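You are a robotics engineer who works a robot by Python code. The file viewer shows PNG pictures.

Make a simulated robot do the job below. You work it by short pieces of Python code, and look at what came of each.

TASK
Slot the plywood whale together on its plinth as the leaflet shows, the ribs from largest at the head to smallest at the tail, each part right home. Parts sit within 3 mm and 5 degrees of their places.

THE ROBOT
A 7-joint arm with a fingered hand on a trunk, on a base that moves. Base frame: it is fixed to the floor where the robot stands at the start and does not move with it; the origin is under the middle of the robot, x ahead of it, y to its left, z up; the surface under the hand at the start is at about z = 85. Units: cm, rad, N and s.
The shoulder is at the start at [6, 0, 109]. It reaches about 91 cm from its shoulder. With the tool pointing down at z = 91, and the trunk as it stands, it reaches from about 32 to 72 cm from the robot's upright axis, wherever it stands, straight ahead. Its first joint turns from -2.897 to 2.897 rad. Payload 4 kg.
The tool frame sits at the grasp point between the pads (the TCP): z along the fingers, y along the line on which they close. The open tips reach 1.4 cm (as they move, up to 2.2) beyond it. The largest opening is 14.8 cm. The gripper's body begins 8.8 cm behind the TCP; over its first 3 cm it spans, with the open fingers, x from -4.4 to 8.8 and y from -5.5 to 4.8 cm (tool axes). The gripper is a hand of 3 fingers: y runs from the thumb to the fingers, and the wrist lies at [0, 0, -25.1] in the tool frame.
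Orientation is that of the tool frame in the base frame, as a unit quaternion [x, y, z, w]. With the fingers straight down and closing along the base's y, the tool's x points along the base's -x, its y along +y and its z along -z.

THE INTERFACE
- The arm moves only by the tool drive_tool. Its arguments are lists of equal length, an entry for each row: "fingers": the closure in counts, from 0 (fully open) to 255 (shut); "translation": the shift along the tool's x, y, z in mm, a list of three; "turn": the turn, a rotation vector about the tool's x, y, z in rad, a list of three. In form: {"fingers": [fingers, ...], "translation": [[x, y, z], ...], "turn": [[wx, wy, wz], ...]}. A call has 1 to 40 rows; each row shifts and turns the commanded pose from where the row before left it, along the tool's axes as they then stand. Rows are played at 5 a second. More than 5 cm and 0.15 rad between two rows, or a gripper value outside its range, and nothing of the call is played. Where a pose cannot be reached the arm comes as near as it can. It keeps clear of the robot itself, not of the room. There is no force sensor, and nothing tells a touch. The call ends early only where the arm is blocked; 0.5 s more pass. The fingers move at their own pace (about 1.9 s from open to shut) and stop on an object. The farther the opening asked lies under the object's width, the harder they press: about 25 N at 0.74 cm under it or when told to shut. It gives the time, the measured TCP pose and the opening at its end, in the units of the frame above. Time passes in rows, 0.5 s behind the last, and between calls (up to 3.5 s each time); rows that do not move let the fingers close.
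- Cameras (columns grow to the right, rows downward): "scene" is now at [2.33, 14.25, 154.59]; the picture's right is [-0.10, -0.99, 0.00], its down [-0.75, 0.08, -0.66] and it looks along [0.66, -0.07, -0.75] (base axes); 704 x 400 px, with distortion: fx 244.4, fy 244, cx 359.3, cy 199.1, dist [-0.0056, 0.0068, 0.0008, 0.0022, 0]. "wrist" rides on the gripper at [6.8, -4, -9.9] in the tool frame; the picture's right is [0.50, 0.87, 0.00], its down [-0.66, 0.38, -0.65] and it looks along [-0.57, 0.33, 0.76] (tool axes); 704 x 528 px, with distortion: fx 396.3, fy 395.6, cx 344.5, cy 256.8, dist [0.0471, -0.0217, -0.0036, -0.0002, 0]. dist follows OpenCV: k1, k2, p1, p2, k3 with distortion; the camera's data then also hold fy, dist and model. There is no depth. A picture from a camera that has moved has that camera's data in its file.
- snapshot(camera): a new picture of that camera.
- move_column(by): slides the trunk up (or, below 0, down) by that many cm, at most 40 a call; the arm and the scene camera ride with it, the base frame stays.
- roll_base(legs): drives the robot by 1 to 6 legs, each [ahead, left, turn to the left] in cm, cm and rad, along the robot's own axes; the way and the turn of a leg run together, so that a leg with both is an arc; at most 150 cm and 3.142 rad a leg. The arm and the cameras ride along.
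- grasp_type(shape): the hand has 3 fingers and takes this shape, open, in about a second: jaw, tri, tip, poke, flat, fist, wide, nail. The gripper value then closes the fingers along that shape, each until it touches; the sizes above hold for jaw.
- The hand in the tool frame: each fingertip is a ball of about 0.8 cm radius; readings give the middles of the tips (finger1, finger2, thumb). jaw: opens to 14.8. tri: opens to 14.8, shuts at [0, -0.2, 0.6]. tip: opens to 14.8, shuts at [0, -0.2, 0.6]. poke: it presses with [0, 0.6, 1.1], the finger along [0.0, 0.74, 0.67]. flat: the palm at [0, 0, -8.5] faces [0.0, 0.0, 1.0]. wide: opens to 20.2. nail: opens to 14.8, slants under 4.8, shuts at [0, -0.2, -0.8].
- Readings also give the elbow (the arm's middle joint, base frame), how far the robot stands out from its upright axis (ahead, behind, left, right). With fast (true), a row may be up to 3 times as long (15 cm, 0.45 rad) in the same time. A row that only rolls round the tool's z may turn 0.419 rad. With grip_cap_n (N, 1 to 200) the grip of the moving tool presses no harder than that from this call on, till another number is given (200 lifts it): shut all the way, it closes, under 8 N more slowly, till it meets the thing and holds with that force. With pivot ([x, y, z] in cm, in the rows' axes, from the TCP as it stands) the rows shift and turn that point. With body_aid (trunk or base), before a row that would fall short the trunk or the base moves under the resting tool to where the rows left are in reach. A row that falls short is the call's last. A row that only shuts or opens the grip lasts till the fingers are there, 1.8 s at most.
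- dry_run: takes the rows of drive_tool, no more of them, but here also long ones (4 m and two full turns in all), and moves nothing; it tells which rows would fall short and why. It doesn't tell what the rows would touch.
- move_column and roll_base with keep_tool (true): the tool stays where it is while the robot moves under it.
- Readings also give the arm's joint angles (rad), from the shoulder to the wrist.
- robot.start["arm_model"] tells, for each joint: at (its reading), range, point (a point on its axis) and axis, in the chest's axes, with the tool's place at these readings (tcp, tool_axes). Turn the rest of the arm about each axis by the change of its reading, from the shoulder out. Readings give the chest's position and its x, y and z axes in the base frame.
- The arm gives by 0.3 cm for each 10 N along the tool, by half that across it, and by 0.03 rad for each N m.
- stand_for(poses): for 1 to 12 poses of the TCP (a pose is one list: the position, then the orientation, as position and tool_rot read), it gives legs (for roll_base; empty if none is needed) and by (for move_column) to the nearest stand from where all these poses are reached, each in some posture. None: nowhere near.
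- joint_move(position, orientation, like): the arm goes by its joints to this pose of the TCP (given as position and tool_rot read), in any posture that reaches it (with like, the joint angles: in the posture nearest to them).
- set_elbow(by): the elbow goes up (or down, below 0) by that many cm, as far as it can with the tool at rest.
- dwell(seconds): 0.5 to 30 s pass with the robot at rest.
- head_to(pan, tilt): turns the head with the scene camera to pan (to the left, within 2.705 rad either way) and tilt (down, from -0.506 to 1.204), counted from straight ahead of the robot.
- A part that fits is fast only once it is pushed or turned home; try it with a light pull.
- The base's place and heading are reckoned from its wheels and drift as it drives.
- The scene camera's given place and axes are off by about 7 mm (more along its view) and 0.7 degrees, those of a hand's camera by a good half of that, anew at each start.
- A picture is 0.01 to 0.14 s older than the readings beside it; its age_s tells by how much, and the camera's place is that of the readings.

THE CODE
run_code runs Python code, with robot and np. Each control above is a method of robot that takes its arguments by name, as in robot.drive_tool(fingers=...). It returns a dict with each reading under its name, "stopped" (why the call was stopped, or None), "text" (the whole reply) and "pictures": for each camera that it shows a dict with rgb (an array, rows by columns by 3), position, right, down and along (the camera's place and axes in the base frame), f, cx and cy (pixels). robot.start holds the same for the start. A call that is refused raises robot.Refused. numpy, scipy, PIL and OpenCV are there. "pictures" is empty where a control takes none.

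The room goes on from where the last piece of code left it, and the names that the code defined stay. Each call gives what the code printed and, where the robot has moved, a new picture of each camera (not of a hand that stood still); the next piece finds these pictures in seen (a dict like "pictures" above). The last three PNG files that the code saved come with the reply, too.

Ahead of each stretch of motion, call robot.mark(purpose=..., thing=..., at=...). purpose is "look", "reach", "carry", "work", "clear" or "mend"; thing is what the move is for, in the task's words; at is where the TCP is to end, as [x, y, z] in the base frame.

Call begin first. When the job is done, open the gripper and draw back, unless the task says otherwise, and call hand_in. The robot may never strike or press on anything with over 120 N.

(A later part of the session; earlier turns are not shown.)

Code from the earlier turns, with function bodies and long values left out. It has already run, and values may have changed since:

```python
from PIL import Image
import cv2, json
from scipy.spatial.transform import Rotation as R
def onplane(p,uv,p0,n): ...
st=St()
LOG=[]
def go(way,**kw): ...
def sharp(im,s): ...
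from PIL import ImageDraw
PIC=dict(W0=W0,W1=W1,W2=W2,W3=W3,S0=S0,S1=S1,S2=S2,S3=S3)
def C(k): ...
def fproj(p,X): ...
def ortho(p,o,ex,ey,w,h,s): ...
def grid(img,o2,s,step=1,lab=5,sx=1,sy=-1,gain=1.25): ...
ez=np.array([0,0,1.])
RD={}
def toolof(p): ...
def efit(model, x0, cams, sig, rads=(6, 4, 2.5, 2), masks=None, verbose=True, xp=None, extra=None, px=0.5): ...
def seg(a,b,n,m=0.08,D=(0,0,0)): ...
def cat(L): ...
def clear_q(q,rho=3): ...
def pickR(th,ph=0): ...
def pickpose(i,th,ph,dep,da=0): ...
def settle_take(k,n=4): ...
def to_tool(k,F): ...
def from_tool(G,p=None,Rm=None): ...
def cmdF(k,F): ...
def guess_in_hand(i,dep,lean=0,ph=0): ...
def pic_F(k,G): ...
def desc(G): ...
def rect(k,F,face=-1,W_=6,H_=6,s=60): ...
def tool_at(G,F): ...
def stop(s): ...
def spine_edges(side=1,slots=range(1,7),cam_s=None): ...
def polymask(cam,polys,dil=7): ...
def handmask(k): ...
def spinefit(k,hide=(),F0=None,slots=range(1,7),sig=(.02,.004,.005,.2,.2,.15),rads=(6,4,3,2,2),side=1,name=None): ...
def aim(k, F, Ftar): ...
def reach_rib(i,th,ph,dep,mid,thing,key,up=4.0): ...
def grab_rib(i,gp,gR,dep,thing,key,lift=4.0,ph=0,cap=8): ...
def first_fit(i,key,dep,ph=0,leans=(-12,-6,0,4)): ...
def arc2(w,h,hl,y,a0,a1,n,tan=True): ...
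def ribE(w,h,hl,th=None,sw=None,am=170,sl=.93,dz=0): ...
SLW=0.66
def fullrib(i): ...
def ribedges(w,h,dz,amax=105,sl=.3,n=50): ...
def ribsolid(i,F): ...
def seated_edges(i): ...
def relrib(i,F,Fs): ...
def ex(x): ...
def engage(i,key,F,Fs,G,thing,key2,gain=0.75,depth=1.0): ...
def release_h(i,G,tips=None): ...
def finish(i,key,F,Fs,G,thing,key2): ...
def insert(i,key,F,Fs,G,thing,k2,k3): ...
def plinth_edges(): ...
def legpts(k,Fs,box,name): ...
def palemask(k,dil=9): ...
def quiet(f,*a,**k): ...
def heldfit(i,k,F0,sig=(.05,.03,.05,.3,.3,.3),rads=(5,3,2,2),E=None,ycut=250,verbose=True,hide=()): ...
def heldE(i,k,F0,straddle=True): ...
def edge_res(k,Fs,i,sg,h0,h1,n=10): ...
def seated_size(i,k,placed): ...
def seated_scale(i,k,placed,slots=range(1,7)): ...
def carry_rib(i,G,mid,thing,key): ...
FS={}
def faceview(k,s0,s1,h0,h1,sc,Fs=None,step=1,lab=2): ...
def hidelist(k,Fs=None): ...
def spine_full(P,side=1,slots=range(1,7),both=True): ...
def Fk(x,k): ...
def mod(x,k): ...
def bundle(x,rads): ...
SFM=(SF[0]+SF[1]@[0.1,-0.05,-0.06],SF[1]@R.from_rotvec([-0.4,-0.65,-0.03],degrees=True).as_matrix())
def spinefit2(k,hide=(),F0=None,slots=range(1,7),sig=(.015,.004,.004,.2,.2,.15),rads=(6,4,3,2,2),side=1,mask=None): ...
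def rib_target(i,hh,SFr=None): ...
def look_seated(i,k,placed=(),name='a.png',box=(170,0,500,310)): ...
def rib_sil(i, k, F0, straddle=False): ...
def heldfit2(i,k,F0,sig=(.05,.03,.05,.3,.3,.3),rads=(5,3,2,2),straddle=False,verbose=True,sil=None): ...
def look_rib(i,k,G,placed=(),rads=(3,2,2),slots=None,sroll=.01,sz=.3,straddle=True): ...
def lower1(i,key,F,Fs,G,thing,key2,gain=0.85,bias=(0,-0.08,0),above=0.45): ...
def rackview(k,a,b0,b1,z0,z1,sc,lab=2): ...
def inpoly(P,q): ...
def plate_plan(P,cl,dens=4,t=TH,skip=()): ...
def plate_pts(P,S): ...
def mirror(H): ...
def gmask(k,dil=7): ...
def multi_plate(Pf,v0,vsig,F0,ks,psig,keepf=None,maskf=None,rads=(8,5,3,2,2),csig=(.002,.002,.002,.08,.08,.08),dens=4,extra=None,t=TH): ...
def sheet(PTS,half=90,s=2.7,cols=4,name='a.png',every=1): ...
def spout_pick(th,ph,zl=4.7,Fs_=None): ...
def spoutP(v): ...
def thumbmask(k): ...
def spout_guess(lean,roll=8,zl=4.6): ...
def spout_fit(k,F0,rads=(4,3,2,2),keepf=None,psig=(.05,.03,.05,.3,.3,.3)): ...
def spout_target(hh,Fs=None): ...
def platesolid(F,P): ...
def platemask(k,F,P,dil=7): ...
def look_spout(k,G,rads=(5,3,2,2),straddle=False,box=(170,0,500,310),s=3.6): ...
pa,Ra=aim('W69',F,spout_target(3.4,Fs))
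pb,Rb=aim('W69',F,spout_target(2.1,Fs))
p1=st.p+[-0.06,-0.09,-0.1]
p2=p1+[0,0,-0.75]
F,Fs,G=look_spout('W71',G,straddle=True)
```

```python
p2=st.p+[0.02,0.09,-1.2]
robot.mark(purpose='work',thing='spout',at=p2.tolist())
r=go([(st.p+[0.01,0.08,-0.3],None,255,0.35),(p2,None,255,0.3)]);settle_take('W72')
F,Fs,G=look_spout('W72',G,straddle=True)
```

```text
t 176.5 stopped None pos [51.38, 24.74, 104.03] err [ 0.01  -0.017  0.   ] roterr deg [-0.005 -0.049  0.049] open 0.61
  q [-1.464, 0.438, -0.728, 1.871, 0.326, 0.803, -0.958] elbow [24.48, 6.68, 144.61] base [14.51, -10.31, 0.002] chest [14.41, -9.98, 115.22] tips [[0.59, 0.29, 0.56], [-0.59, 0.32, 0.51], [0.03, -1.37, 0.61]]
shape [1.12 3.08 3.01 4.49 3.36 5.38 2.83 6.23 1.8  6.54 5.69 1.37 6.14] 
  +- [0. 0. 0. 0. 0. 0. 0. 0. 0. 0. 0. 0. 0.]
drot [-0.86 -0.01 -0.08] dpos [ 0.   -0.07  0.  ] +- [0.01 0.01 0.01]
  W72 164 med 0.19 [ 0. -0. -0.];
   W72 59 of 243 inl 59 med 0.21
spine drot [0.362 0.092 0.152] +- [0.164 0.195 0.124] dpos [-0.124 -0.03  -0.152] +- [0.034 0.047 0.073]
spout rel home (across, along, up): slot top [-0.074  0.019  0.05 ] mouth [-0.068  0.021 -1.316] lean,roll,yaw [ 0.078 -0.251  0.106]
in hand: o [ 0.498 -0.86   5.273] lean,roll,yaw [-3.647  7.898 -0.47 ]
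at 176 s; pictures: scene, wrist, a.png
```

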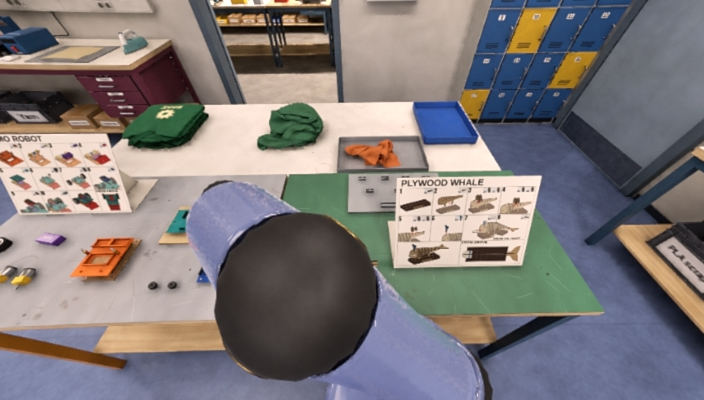

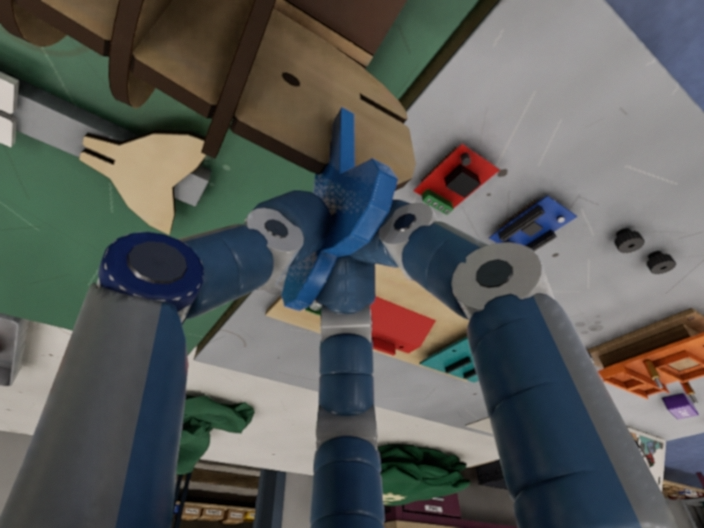

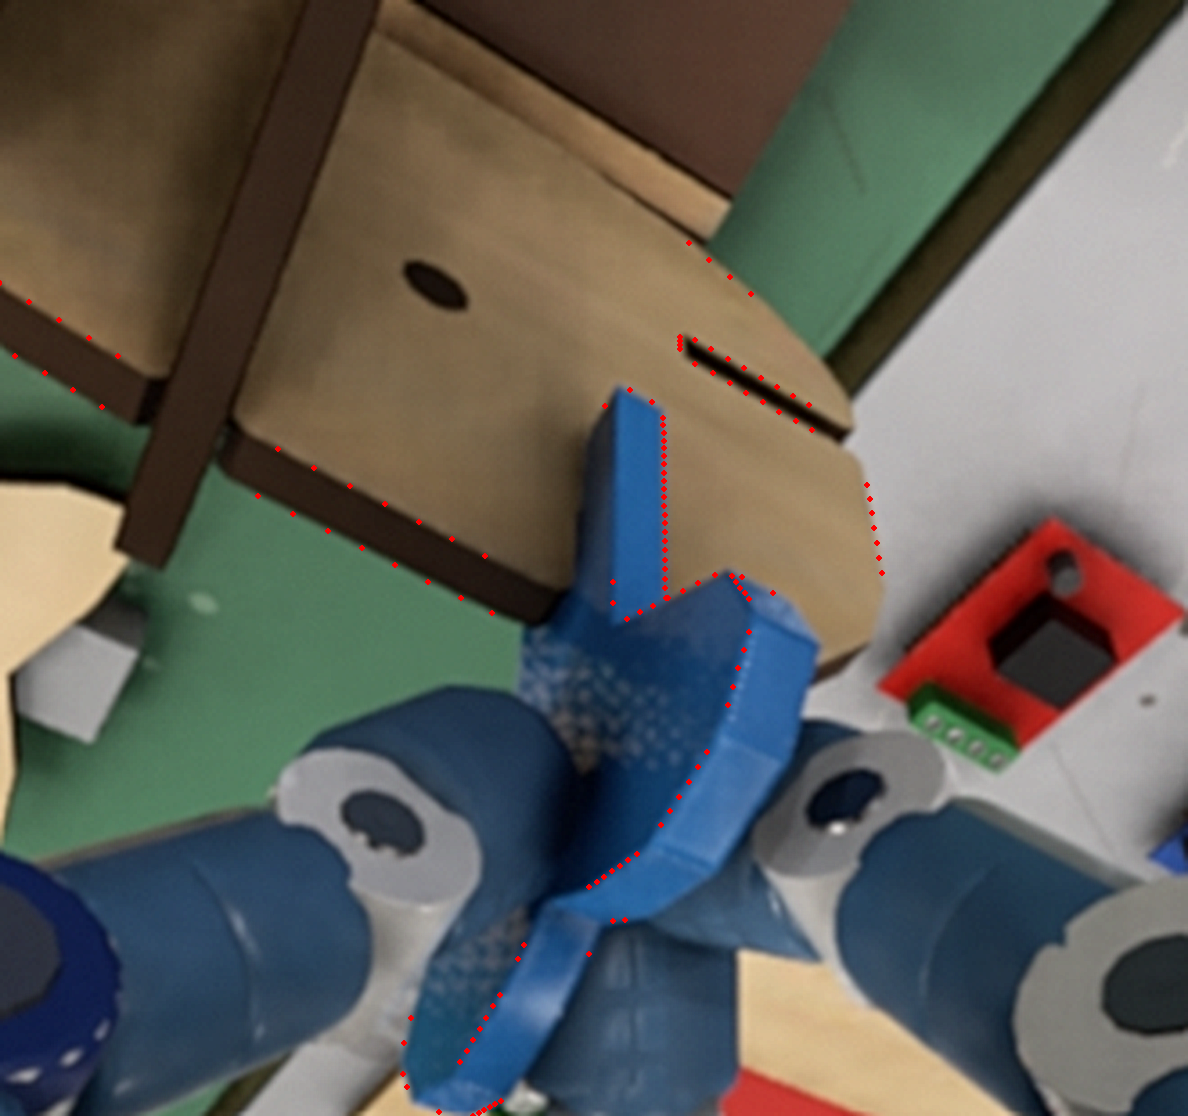

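```python
robot.mark(purpose='clear',thing='spout',at=st.p.tolist())
r=go([(st.p,None,205,1)]);settle_take('W73')
def thumbmask0(k):
    m=np.zeros((528,704),np.uint8);cv2.fillPoly(m,[np.array([(200,200),(230,180),(280,172),(305,190),(305,230),(285,255),(250,290),(200,290)])],1);return m>0
tm=thumbmask;thumbmask=thumbmask0
F,Fs,G_=look_spout('W73',G,straddle=True,rads=(8,5,3,2,2));thumbmask=tm
```

```text
t 177.8 stopped None pos [51.39, 24.74, 104.04] err [ 0.02  -0.017  0.01 ] roterr deg [-0.005 -0.049  0.049] open 2.92
  q [-1.464, 0.438, -0.728, 1.871, 0.326, 0.803, -0.958] elbow [24.68, 6.46, 144.34] base [14.51, -10.31, 0.002] chest [14.41, -9.98, 115.22] tips [[1.92, 1.02, 0.58], [-1.87, 1.01, 0.53], [0.03, -2.28, 0.64]]
shape [1.12 3.08 3.01 4.49 3.36 5.38 2.83 6.23 1.8  6.54 5.69 1.37 6.14] 
  +- [0. 0. 0. 0. 0. 0. 0. 0. 0. 0. 0. 0. 0.]
drot [-0.52  0.25 -0.11] dpos [-0.02 -0.01 -0.  ] +- [0.01 0.01 0.01]
  W73 192 med 0.16 [-0. -0. -0.];
   W73 59 of 243 inl 59 med 0.18
spine drot [0.401 0.084 0.148] +- [0.165 0.196 0.125] dpos [-0.125 -0.03  -0.15 ] +- [0.035 0.047 0.073]
spout rel home (across, along, up): slot top [-0.08   0.011  0.057] mouth [-0.079  0.001 -1.309] lean,roll,yaw [-0.442 -0.059  0.005]
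in hand: o [ 0.514 -0.873  5.273] lean,roll,yaw [-4.188  8.136 -0.598]
at 178 s; pictures: scene, wrist, a.png
```

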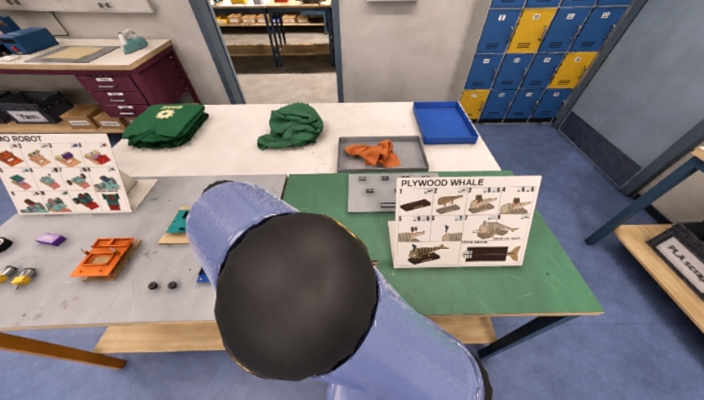

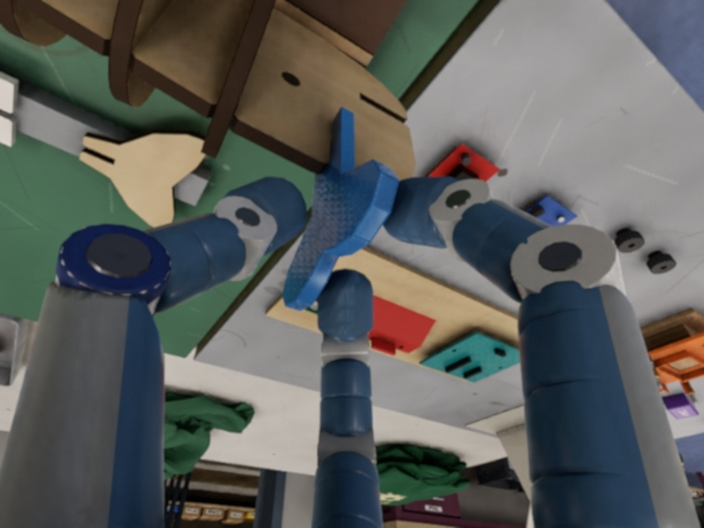

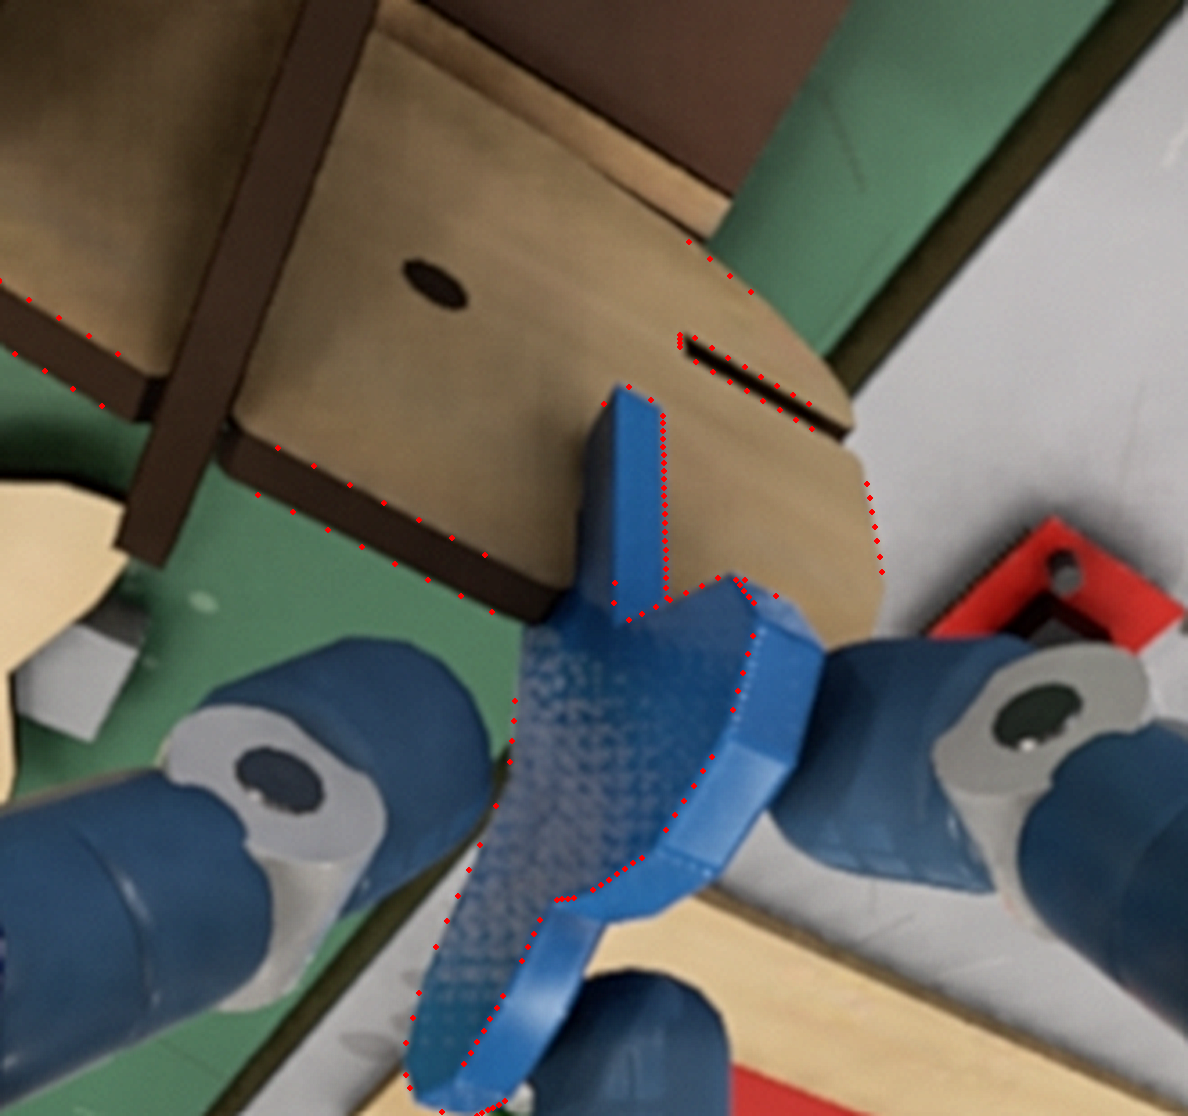

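```python
def topview(k,z,x0=61,x1=76,y0=-3,y1=24,sc=34):
    return grid(ortho(C(k),[x1,y1,z],[0,-1,0],[-1,0,0],y1-y0,x1-x0,sc),(y1,x1),sc,1,2,sx=-1,sy=-1,gain=1.0)
ks_=('W0','W25','W31','W37','W46','W69')
ims=[topview(k,87.5) for k in ks_]
Image.fromarray(np.vstack([np.hstack(ims[i:i+2]) for i in(0,2,4)])).save('a.png')
```

```text
at 178 s; pictures: a.png
```

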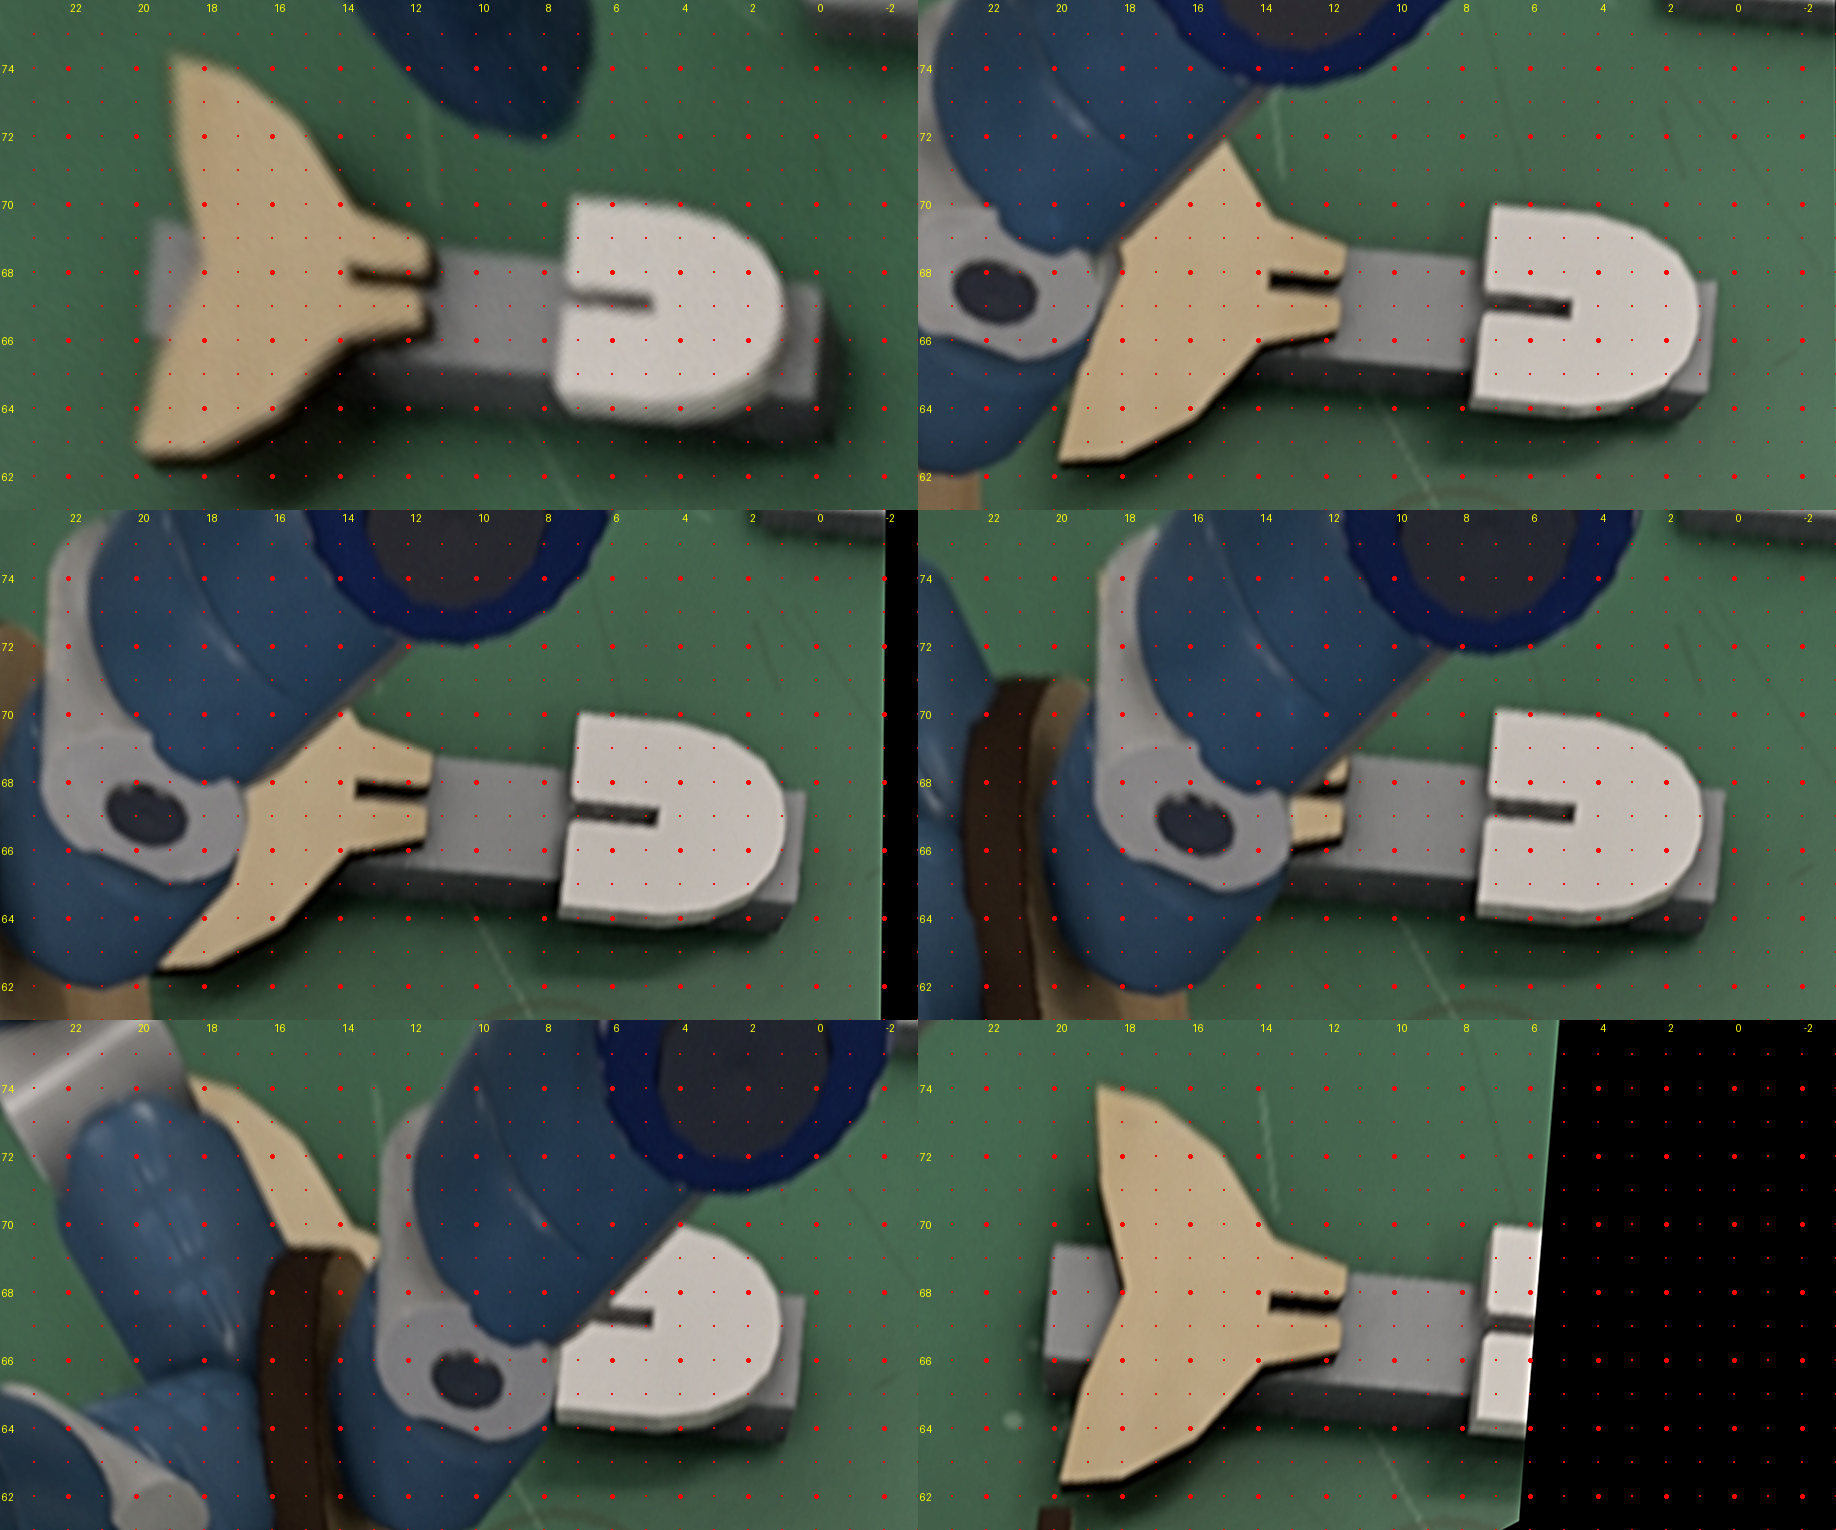

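```python
def jawP(v):
    w=SLW/2;c=.15;sl=v[0]
    return mirror([(w,0),(w,-sl+c),(w+c,-sl),(v[1],-sl),(v[1],v[2]),(v[3],v[4]),(v[5],v[6]),(v[7],v[8]),(0,v[9])])
def flukeP(v):
    w=SLW/2;c=.15;sl=v[0]
    return mirror([(w,0),(w,-sl+c),(w+c,-sl),(v[1],-sl),(v[2],v[3]),(v[4],v[5]),(v[6],v[7]),(v[8],v[9]),(v[10],v[11]),(0,v[12])])
def flatF(x,y,z,dirdeg):
    zz=np.array([np.cos(np.radians(dirdeg)),np.sin(np.radians(dirdeg)),0]);return np.array([x,y,z]),np.c_[np.cross(ez,zz),ez,zz]
JV0=np.array([2.45,2.85,0.9,2.5,2.2,1.8,3.15,0.9,3.7,3.85]);FV0=np.array([2.15,1.2,1.85,0.1,4.3,1.85,5.55,3.8,5.8,5.55,2.9,5.1,4.3])
def hm(k): return cv2.dilate(handmask(k).astype(np.uint8),np.ones((15,15),np.uint8))>0
kj=['W0','W25','W26','W31','W32','W37','W38']
JV,JF,PTS,FK=multi_plate(jawP,JV0,[.2]*10,flatF(67.1,4.8,87.2,-95.3),kj,(.002,.03,.002,.3,.3,.3),maskf=hm,rads=(5,3,2,2))
print(JF[0],np.degrees(np.arctan2(JF[1][1,2],JF[1][0,2])));sheet(PTS,half=60,s=4,name='a.png',every=2)
kf=['W0','W25','W69','W70','W71','W72','W26']
def hm2(k): return hm(k) if k in('W0','W25','W26') else polymask(C(k),[ribsolid(j,rib_target(j,0,FS.get(k,SFM))) for j in(1,2)],9)
FV,FF,PTS,FK=multi_plate(flukeP,FV0,[.2]*13,flatF(67.75,13.85,87.2,84.7),kf,(.002,.03,.002,.3,.3,.3),maskf=hm2,rads=(5,3,2,2))
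print(FF[0],np.degrees(np.arctan2(FF[1][1,2],FF[1][0,2])));sheet(PTS,half=80,s=3,name='b.png',every=2)
```

```text
shape [2.6  2.82 0.47 2.5  1.87 1.89 2.96 1.05 3.54 3.79] 
  +- [0.01 0.01 0.06 0.02 0.06 0.03 0.03 0.04 0.02 0.02]
drot [-0.11 -0.11  0.09] dpos [ 0.11 -0.24  0.12] +- [0.09 0.11 0.04]
  W0 134 med 0.18 [0.01 0.06 0.03];  W25 161 med 0.23 [-0.02 -0.02 -0.07];  W26 157 med 0.18 [ 0.02 -0.01 -0.05];  W31 159 med 0.18 [-0.02 -0.06 -0.04];  W32 134 med 0.18 [-0.04 -0.08 -0.02];  W37 139 med 0.13 [-0.01 -0.01  0.04];  W38 95 med 0.17 [0.07 0.09 0.1 ];
[67.195  4.674 86.958] -95.40874917657145
shape [ 2.22  1.2   1.79 -0.01  4.23  1.82  5.51  3.79  5.85  5.58  3.01  5.18  4.19] 
  +- [0.01 0.01 0.01 0.02 0.03 0.03 0.03 0.05 0.03 0.02 0.06 0.02 0.02]
drot [ 0.11 -0.23  0.07] dpos [-0.06 -0.04 -0.14] +- [0.09 0.1  0.04]
  W0 197 med 0.10 [0.02 0.   0.04];  W25 121 med 0.17 [ 0.01  0.02 -0.01];  W69 208 med 0.14 [-0.05  0.    0.02];  W70 192 med 0.11 [-0.    0.02 -0.09];  W71 185 med 0.13 [-0.04 -0.03 -0.01];  W72 182 med 0.13 [ 0.03 -0.05  0.03];  W26 60 med 0.12 [0.03 0.02 0.02];
[67.792 13.708 87.165] 84.4674916266395
at 178 s; pictures: a.png, b.png
```

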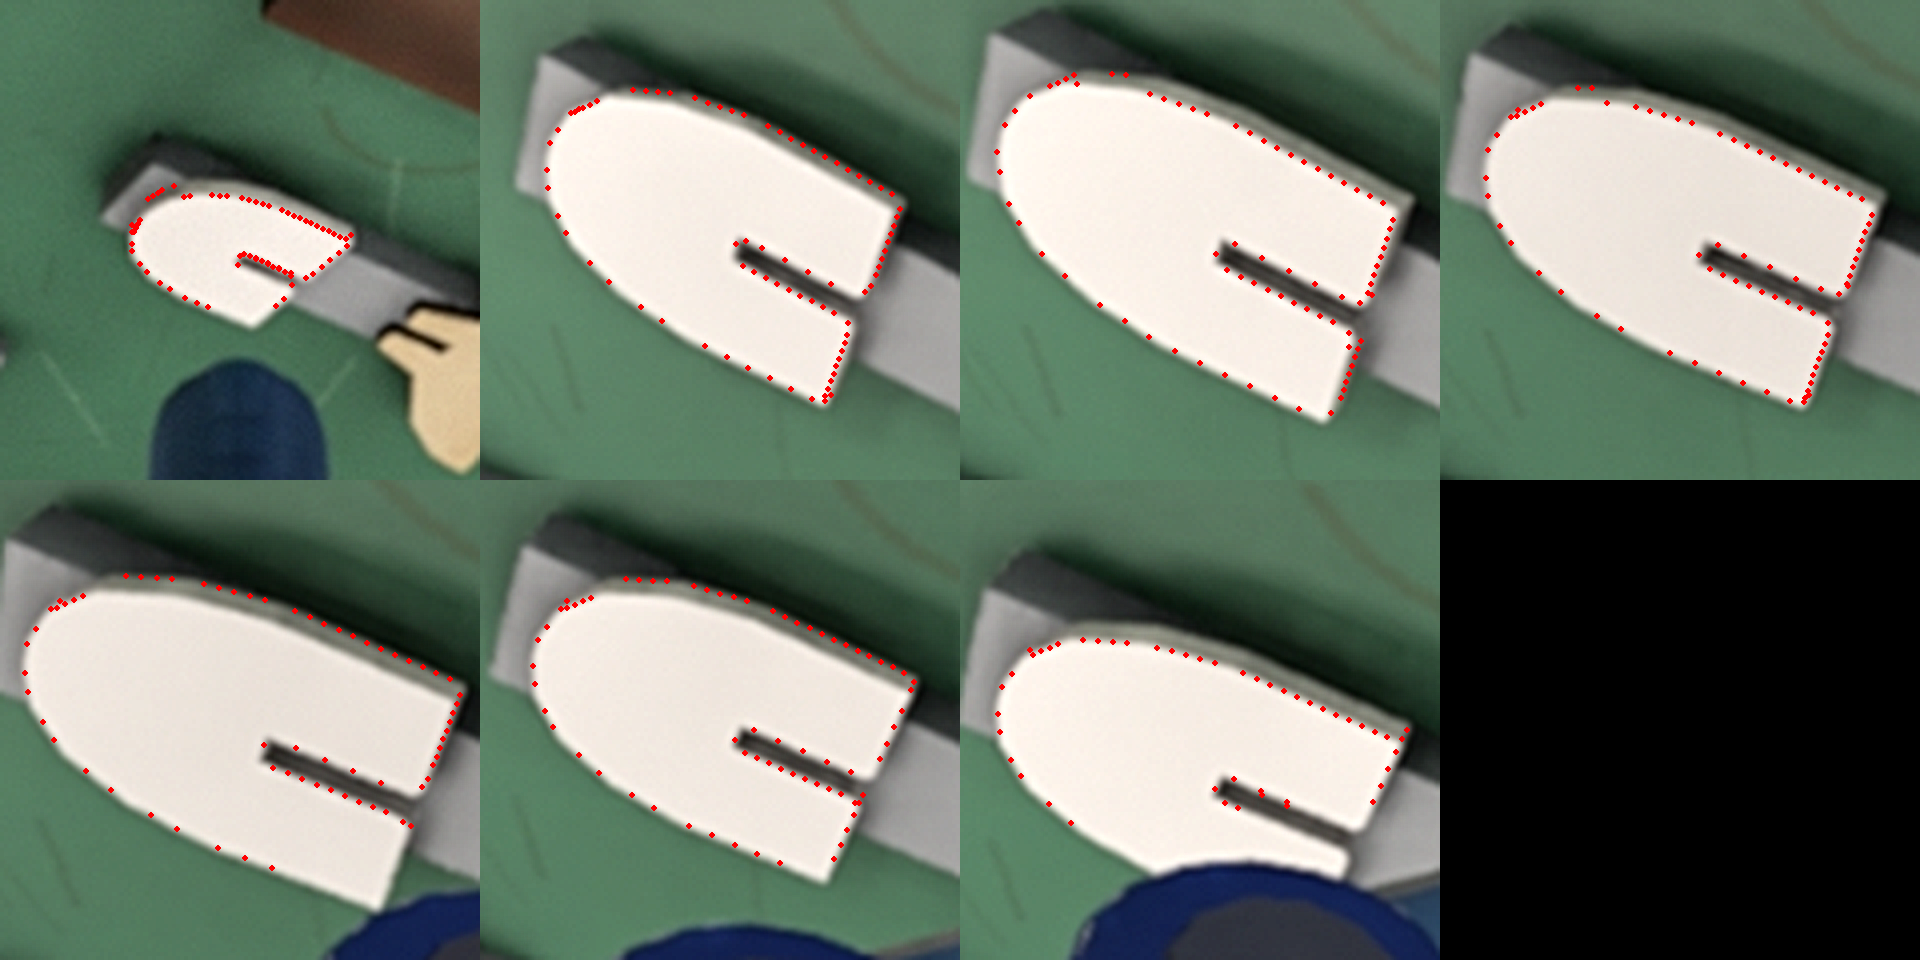

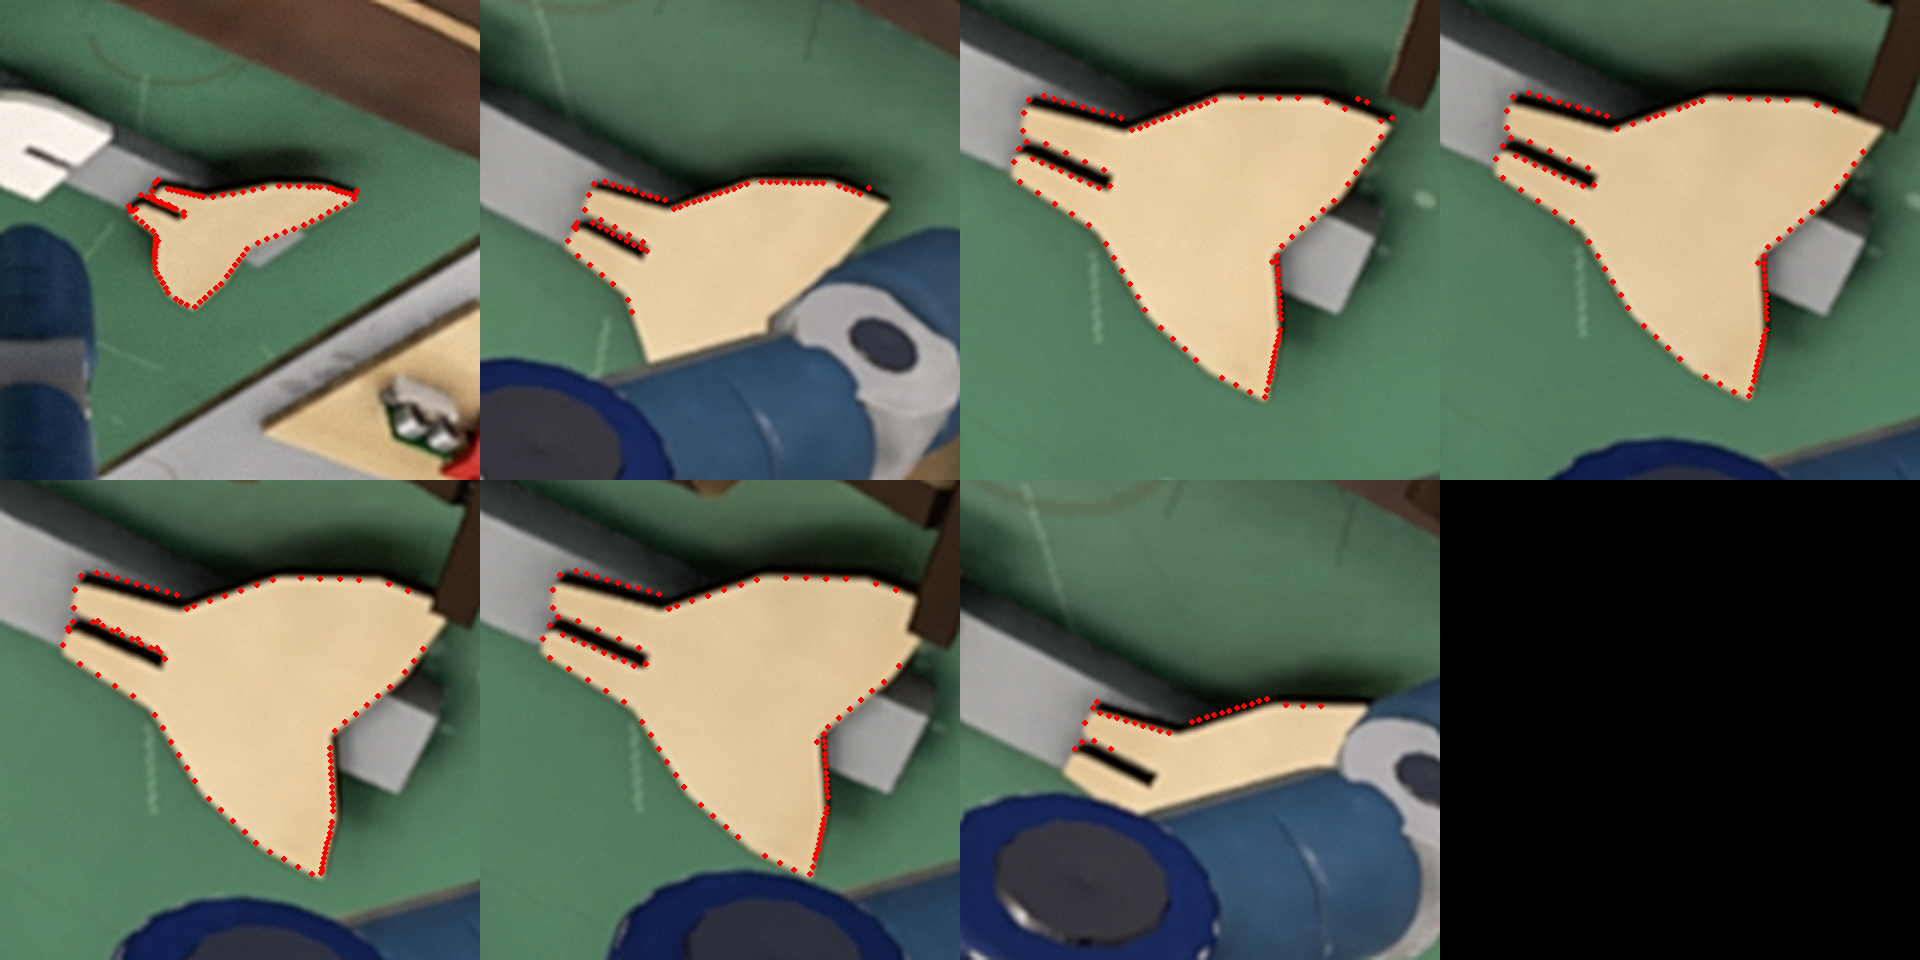

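```python
# bar corners
for k in('W25','W37','W69','W0'):
    pass
def barF(x): return flatF(x[0],x[1],0,x[2])
def bar_edges(x,k):
    o,Rb=barF(x);hw,y0,y1,zt,zb=x[3:8];P=lambda a,l,z:o+Rb@[a,z,l]
    cl=Rb.T@(C(k)['position']-o);sg=np.sign(cl[0])
    L=[seg(P(s*hw,-2.7,zt),P(s*hw,0.7,zt),8) for s in(-1,1)]+[seg(P(sg*hw,-2.7,zb),P(sg*hw,0.7,zb),8)]
    L+=[seg(P(-hw,y0,zt),P(hw,y0,zt),8),seg(P(-hw,y1,zt),P(hw,y1,zt),8)]
    return cat(L)
kb=['W0','W25','W31','W37','W69','W70','W72']
x,sd,M=efit(bar_edges,[67.6,10.4,84.6,1.65,-10.2,9.8,86.8,85.3],{k:C(k) for k in kb},[.3,.001,.3,.2,.5,.5,.3,.3],rads=(4,3,2,2),masks={k:hm(k) if k in kb[:4] else np.zeros((528,704),bool) for k in kb})
print(np.round(x,2),np.round(sd,2));BAR=x
o,Rb=barF(x);print('jaw in bar',Rb.T@(JF[0]-o),'fluke in bar',Rb.T@(FF[0]-o))
print([k for k in PIC if k[0]=='S'])
ims=[]
for k in('S0','S4','S7','S21'):
    r_=RD[k];p=np.array(r_['position']);Rm=R.from_quat(r_['tool_rot']).as_matrix();q=fproj(C(k),(p+Rm@[0,0,-9])[None])[0].astype(int)
    ims.append(np.array(sharp(Image.fromarray(PIC[k]['rgb']).crop((q[0]-45,q[1]-55,q[0]+45,q[1]+55)),5.3)))
Image.fromarray(np.hstack(ims)).save('a.png')
```

```text
W0 33 of 40 inl 32 med 0.18
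   W25 31 of 40 inl 23 med 0.40
   W31 29 of 40 inl 29 med 0.22
   W37 25 of 40 inl 23 med 0.73
   W69 24 of 40 inl 17 med 0.83
   W70 25 of 40 inl 9 med 2.39
   W72 30 of 40 inl 22 med 0.47
[ 67.39  10.4   84.6    1.64 -10.17   9.78  86.98  85.66] [0.02 0.   0.21 0.01 0.01 0.01 0.02 0.03]
jaw in bar [-0.348 86.958 -5.719] fluke in bar [-0.092 87.165  3.332]
['S0', 'S1', 'S2', 'S3', 'S4', 'S7', 'S8', 'S9', 'S12', 'S13', 'S14', 'S21']
Traceback (most recent call last):
  File "code147", line 19, in <module>
    r_=RD[k];p=np.array(r_['position']);Rm=R.from_quat(r_['tool_rot']).as_matrix();q=fproj(C(k),(p+Rm@[0,0,-9])[None])[0].astype(int)
       ~~^^^
KeyError: 'S0'
at 178 s; pictures: none, as the robot has not moved
```

```python
ims=[]
for k in('0','1','2','3','4','7','8','21'):
    p,Rm=toolof(PIC['W'+k])[:2];c=C('S'+k);q=fproj(c,(p+Rm@[0,0,-8])[None])[0].astype(int);dist=np.linalg.norm(p+Rm@[0,0,-8]-c['position']);h=int(244*13/dist)
    box=(q[0]-h,q[1]-h,q[0]+h,q[1]+h);s=480/(2*h)
    im=sharp(Image.fromarray(PIC['S'+k]['rgb']).crop(box),s).resize((480,480));d=ImageDraw.Draw(im)
    a=np.radians(np.arange(0,360,15))
    for z in(-8.5,):
        for u in (fproj(c,p+np.c_[4.4*np.cos(a),4.8*np.sin(a),a*0+z]@Rm.T)-box[:2]+.5)*s: d.ellipse([u[0]-1.5,u[1]-1.5,u[0]+1.5,u[1]+1.5],fill='red')
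    d.text((3,3),k+' %.0f'%dist);ims.append(np.array(im))
Image.fromarray(np.vstack([np.hstack(ims[:4]),np.hstack(ims[4:])])).save('a.png')
```

```text
at 178 s; pictures: a.png
```

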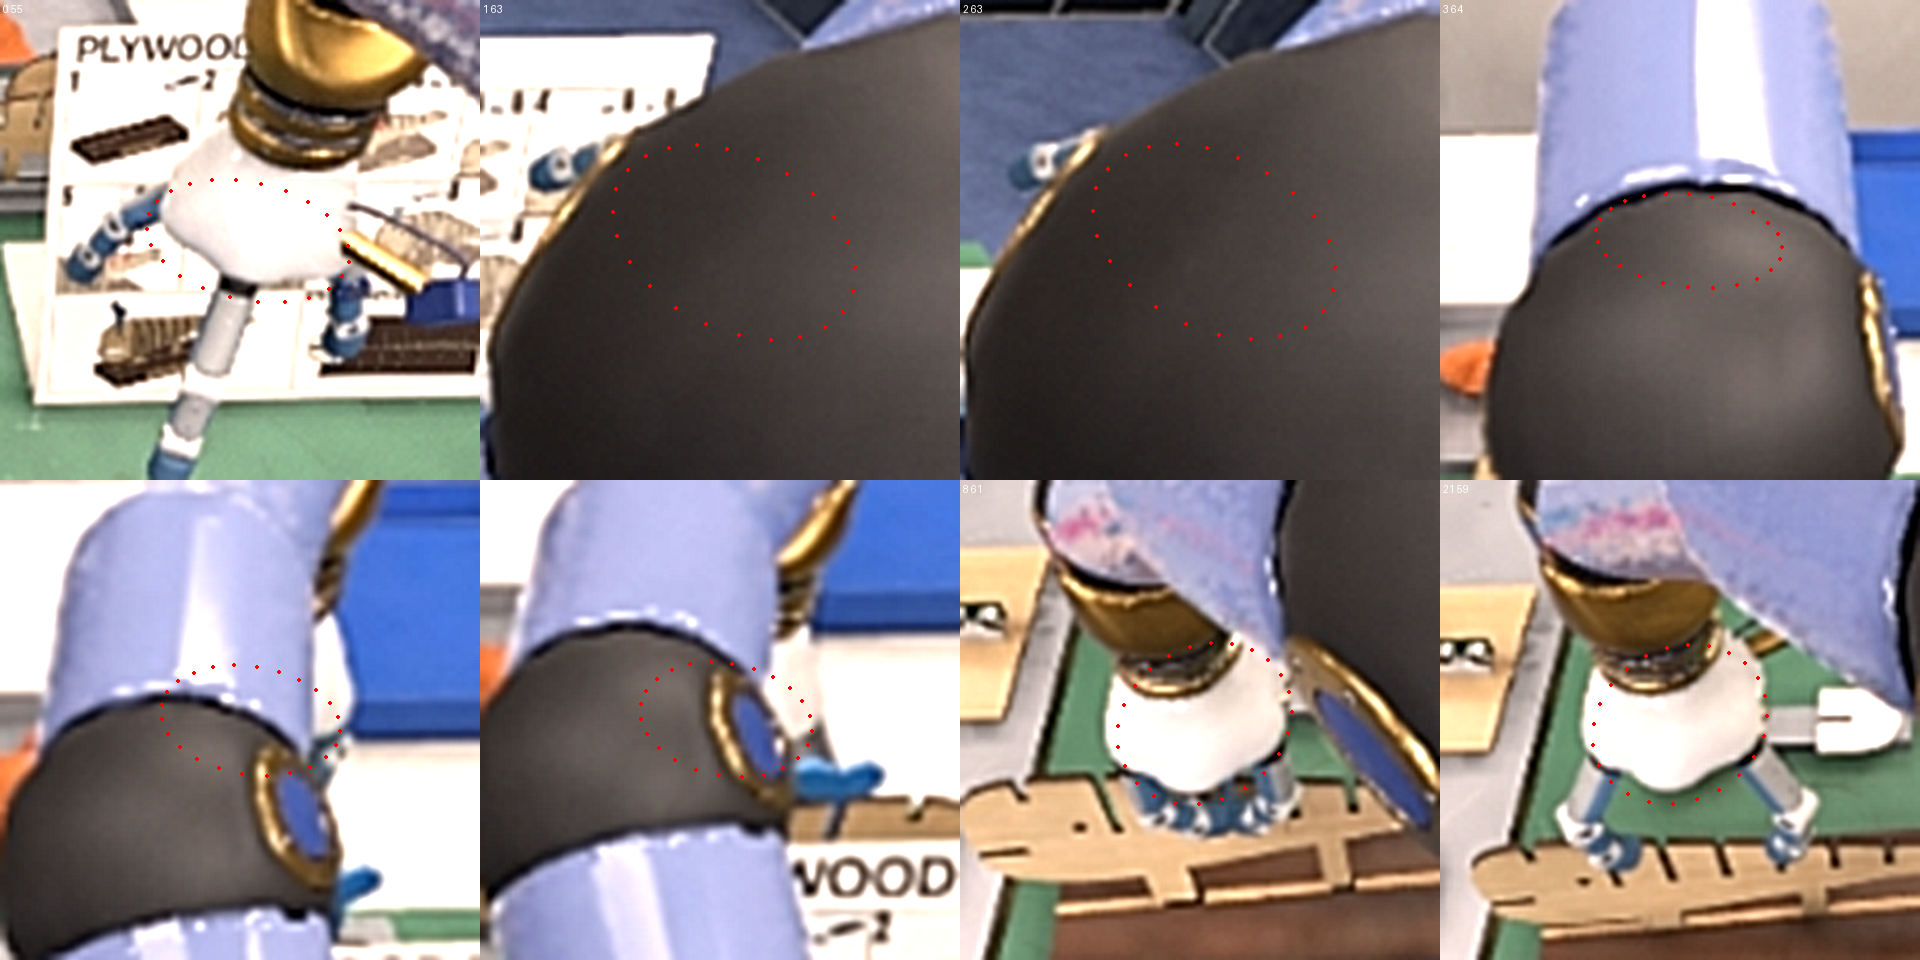

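```python
def toolpt(k,uv,xplane):
    p,Rm=toolof(PIC[k])[:2];X=onplane(C(k),np.array([uv],float),p+Rm@[xplane,0,0],Rm[:,0])[0];return np.round((X-p)@Rm,2)
for k,kn,dip in(('W56',(160,261),(278,229)),('W73',(119,256),(246,216)),('W67',(74,250),(213,205))):
    print(k,RD[k]['fingertips'][2],'dip',toolpt(k,dip,0.85),'knuckle',toolpt(k,kn,1.05))
print(RD['W0']['fingertips'] if 'W0' in RD else None)
Image.fromarray(PIC['W0']['rgb']).resize((1056,792)).save('a.png')
print([ (np.round(l['fingertips'][2][1],2)) for l in LOG[:12]])
```

```text
W56 [-0.06, -1.33, 0.58] dip [ 0.85 -2.59 -1.81] knuckle [ 1.05 -4.71 -4.47]
W73 [0.03, -2.28, 0.64] dip [ 0.85 -3.45 -1.84] knuckle [ 1.05 -5.33 -4.69]
W67 [0.02, -3.29, 0.62] dip [ 0.85 -4.26 -1.96] knuckle [ 1.05 -5.95 -4.89]
[[7.05, 4.14, 0.59], [-7.06, 4.09, 0.58], [0.0, -8.28, 0.56]]
[np.float64(-8.28), np.float64(-8.28), np.float64(-4.43), np.float64(-0.82), np.float64(-1.59), np.float64(-0.67), np.float64(-0.5), np.float64(-0.5), np.float64(-0.5), np.float64(-0.5), np.float64(-0.5), np.float64(-0.5)]
at 178 s; pictures: a.png
```

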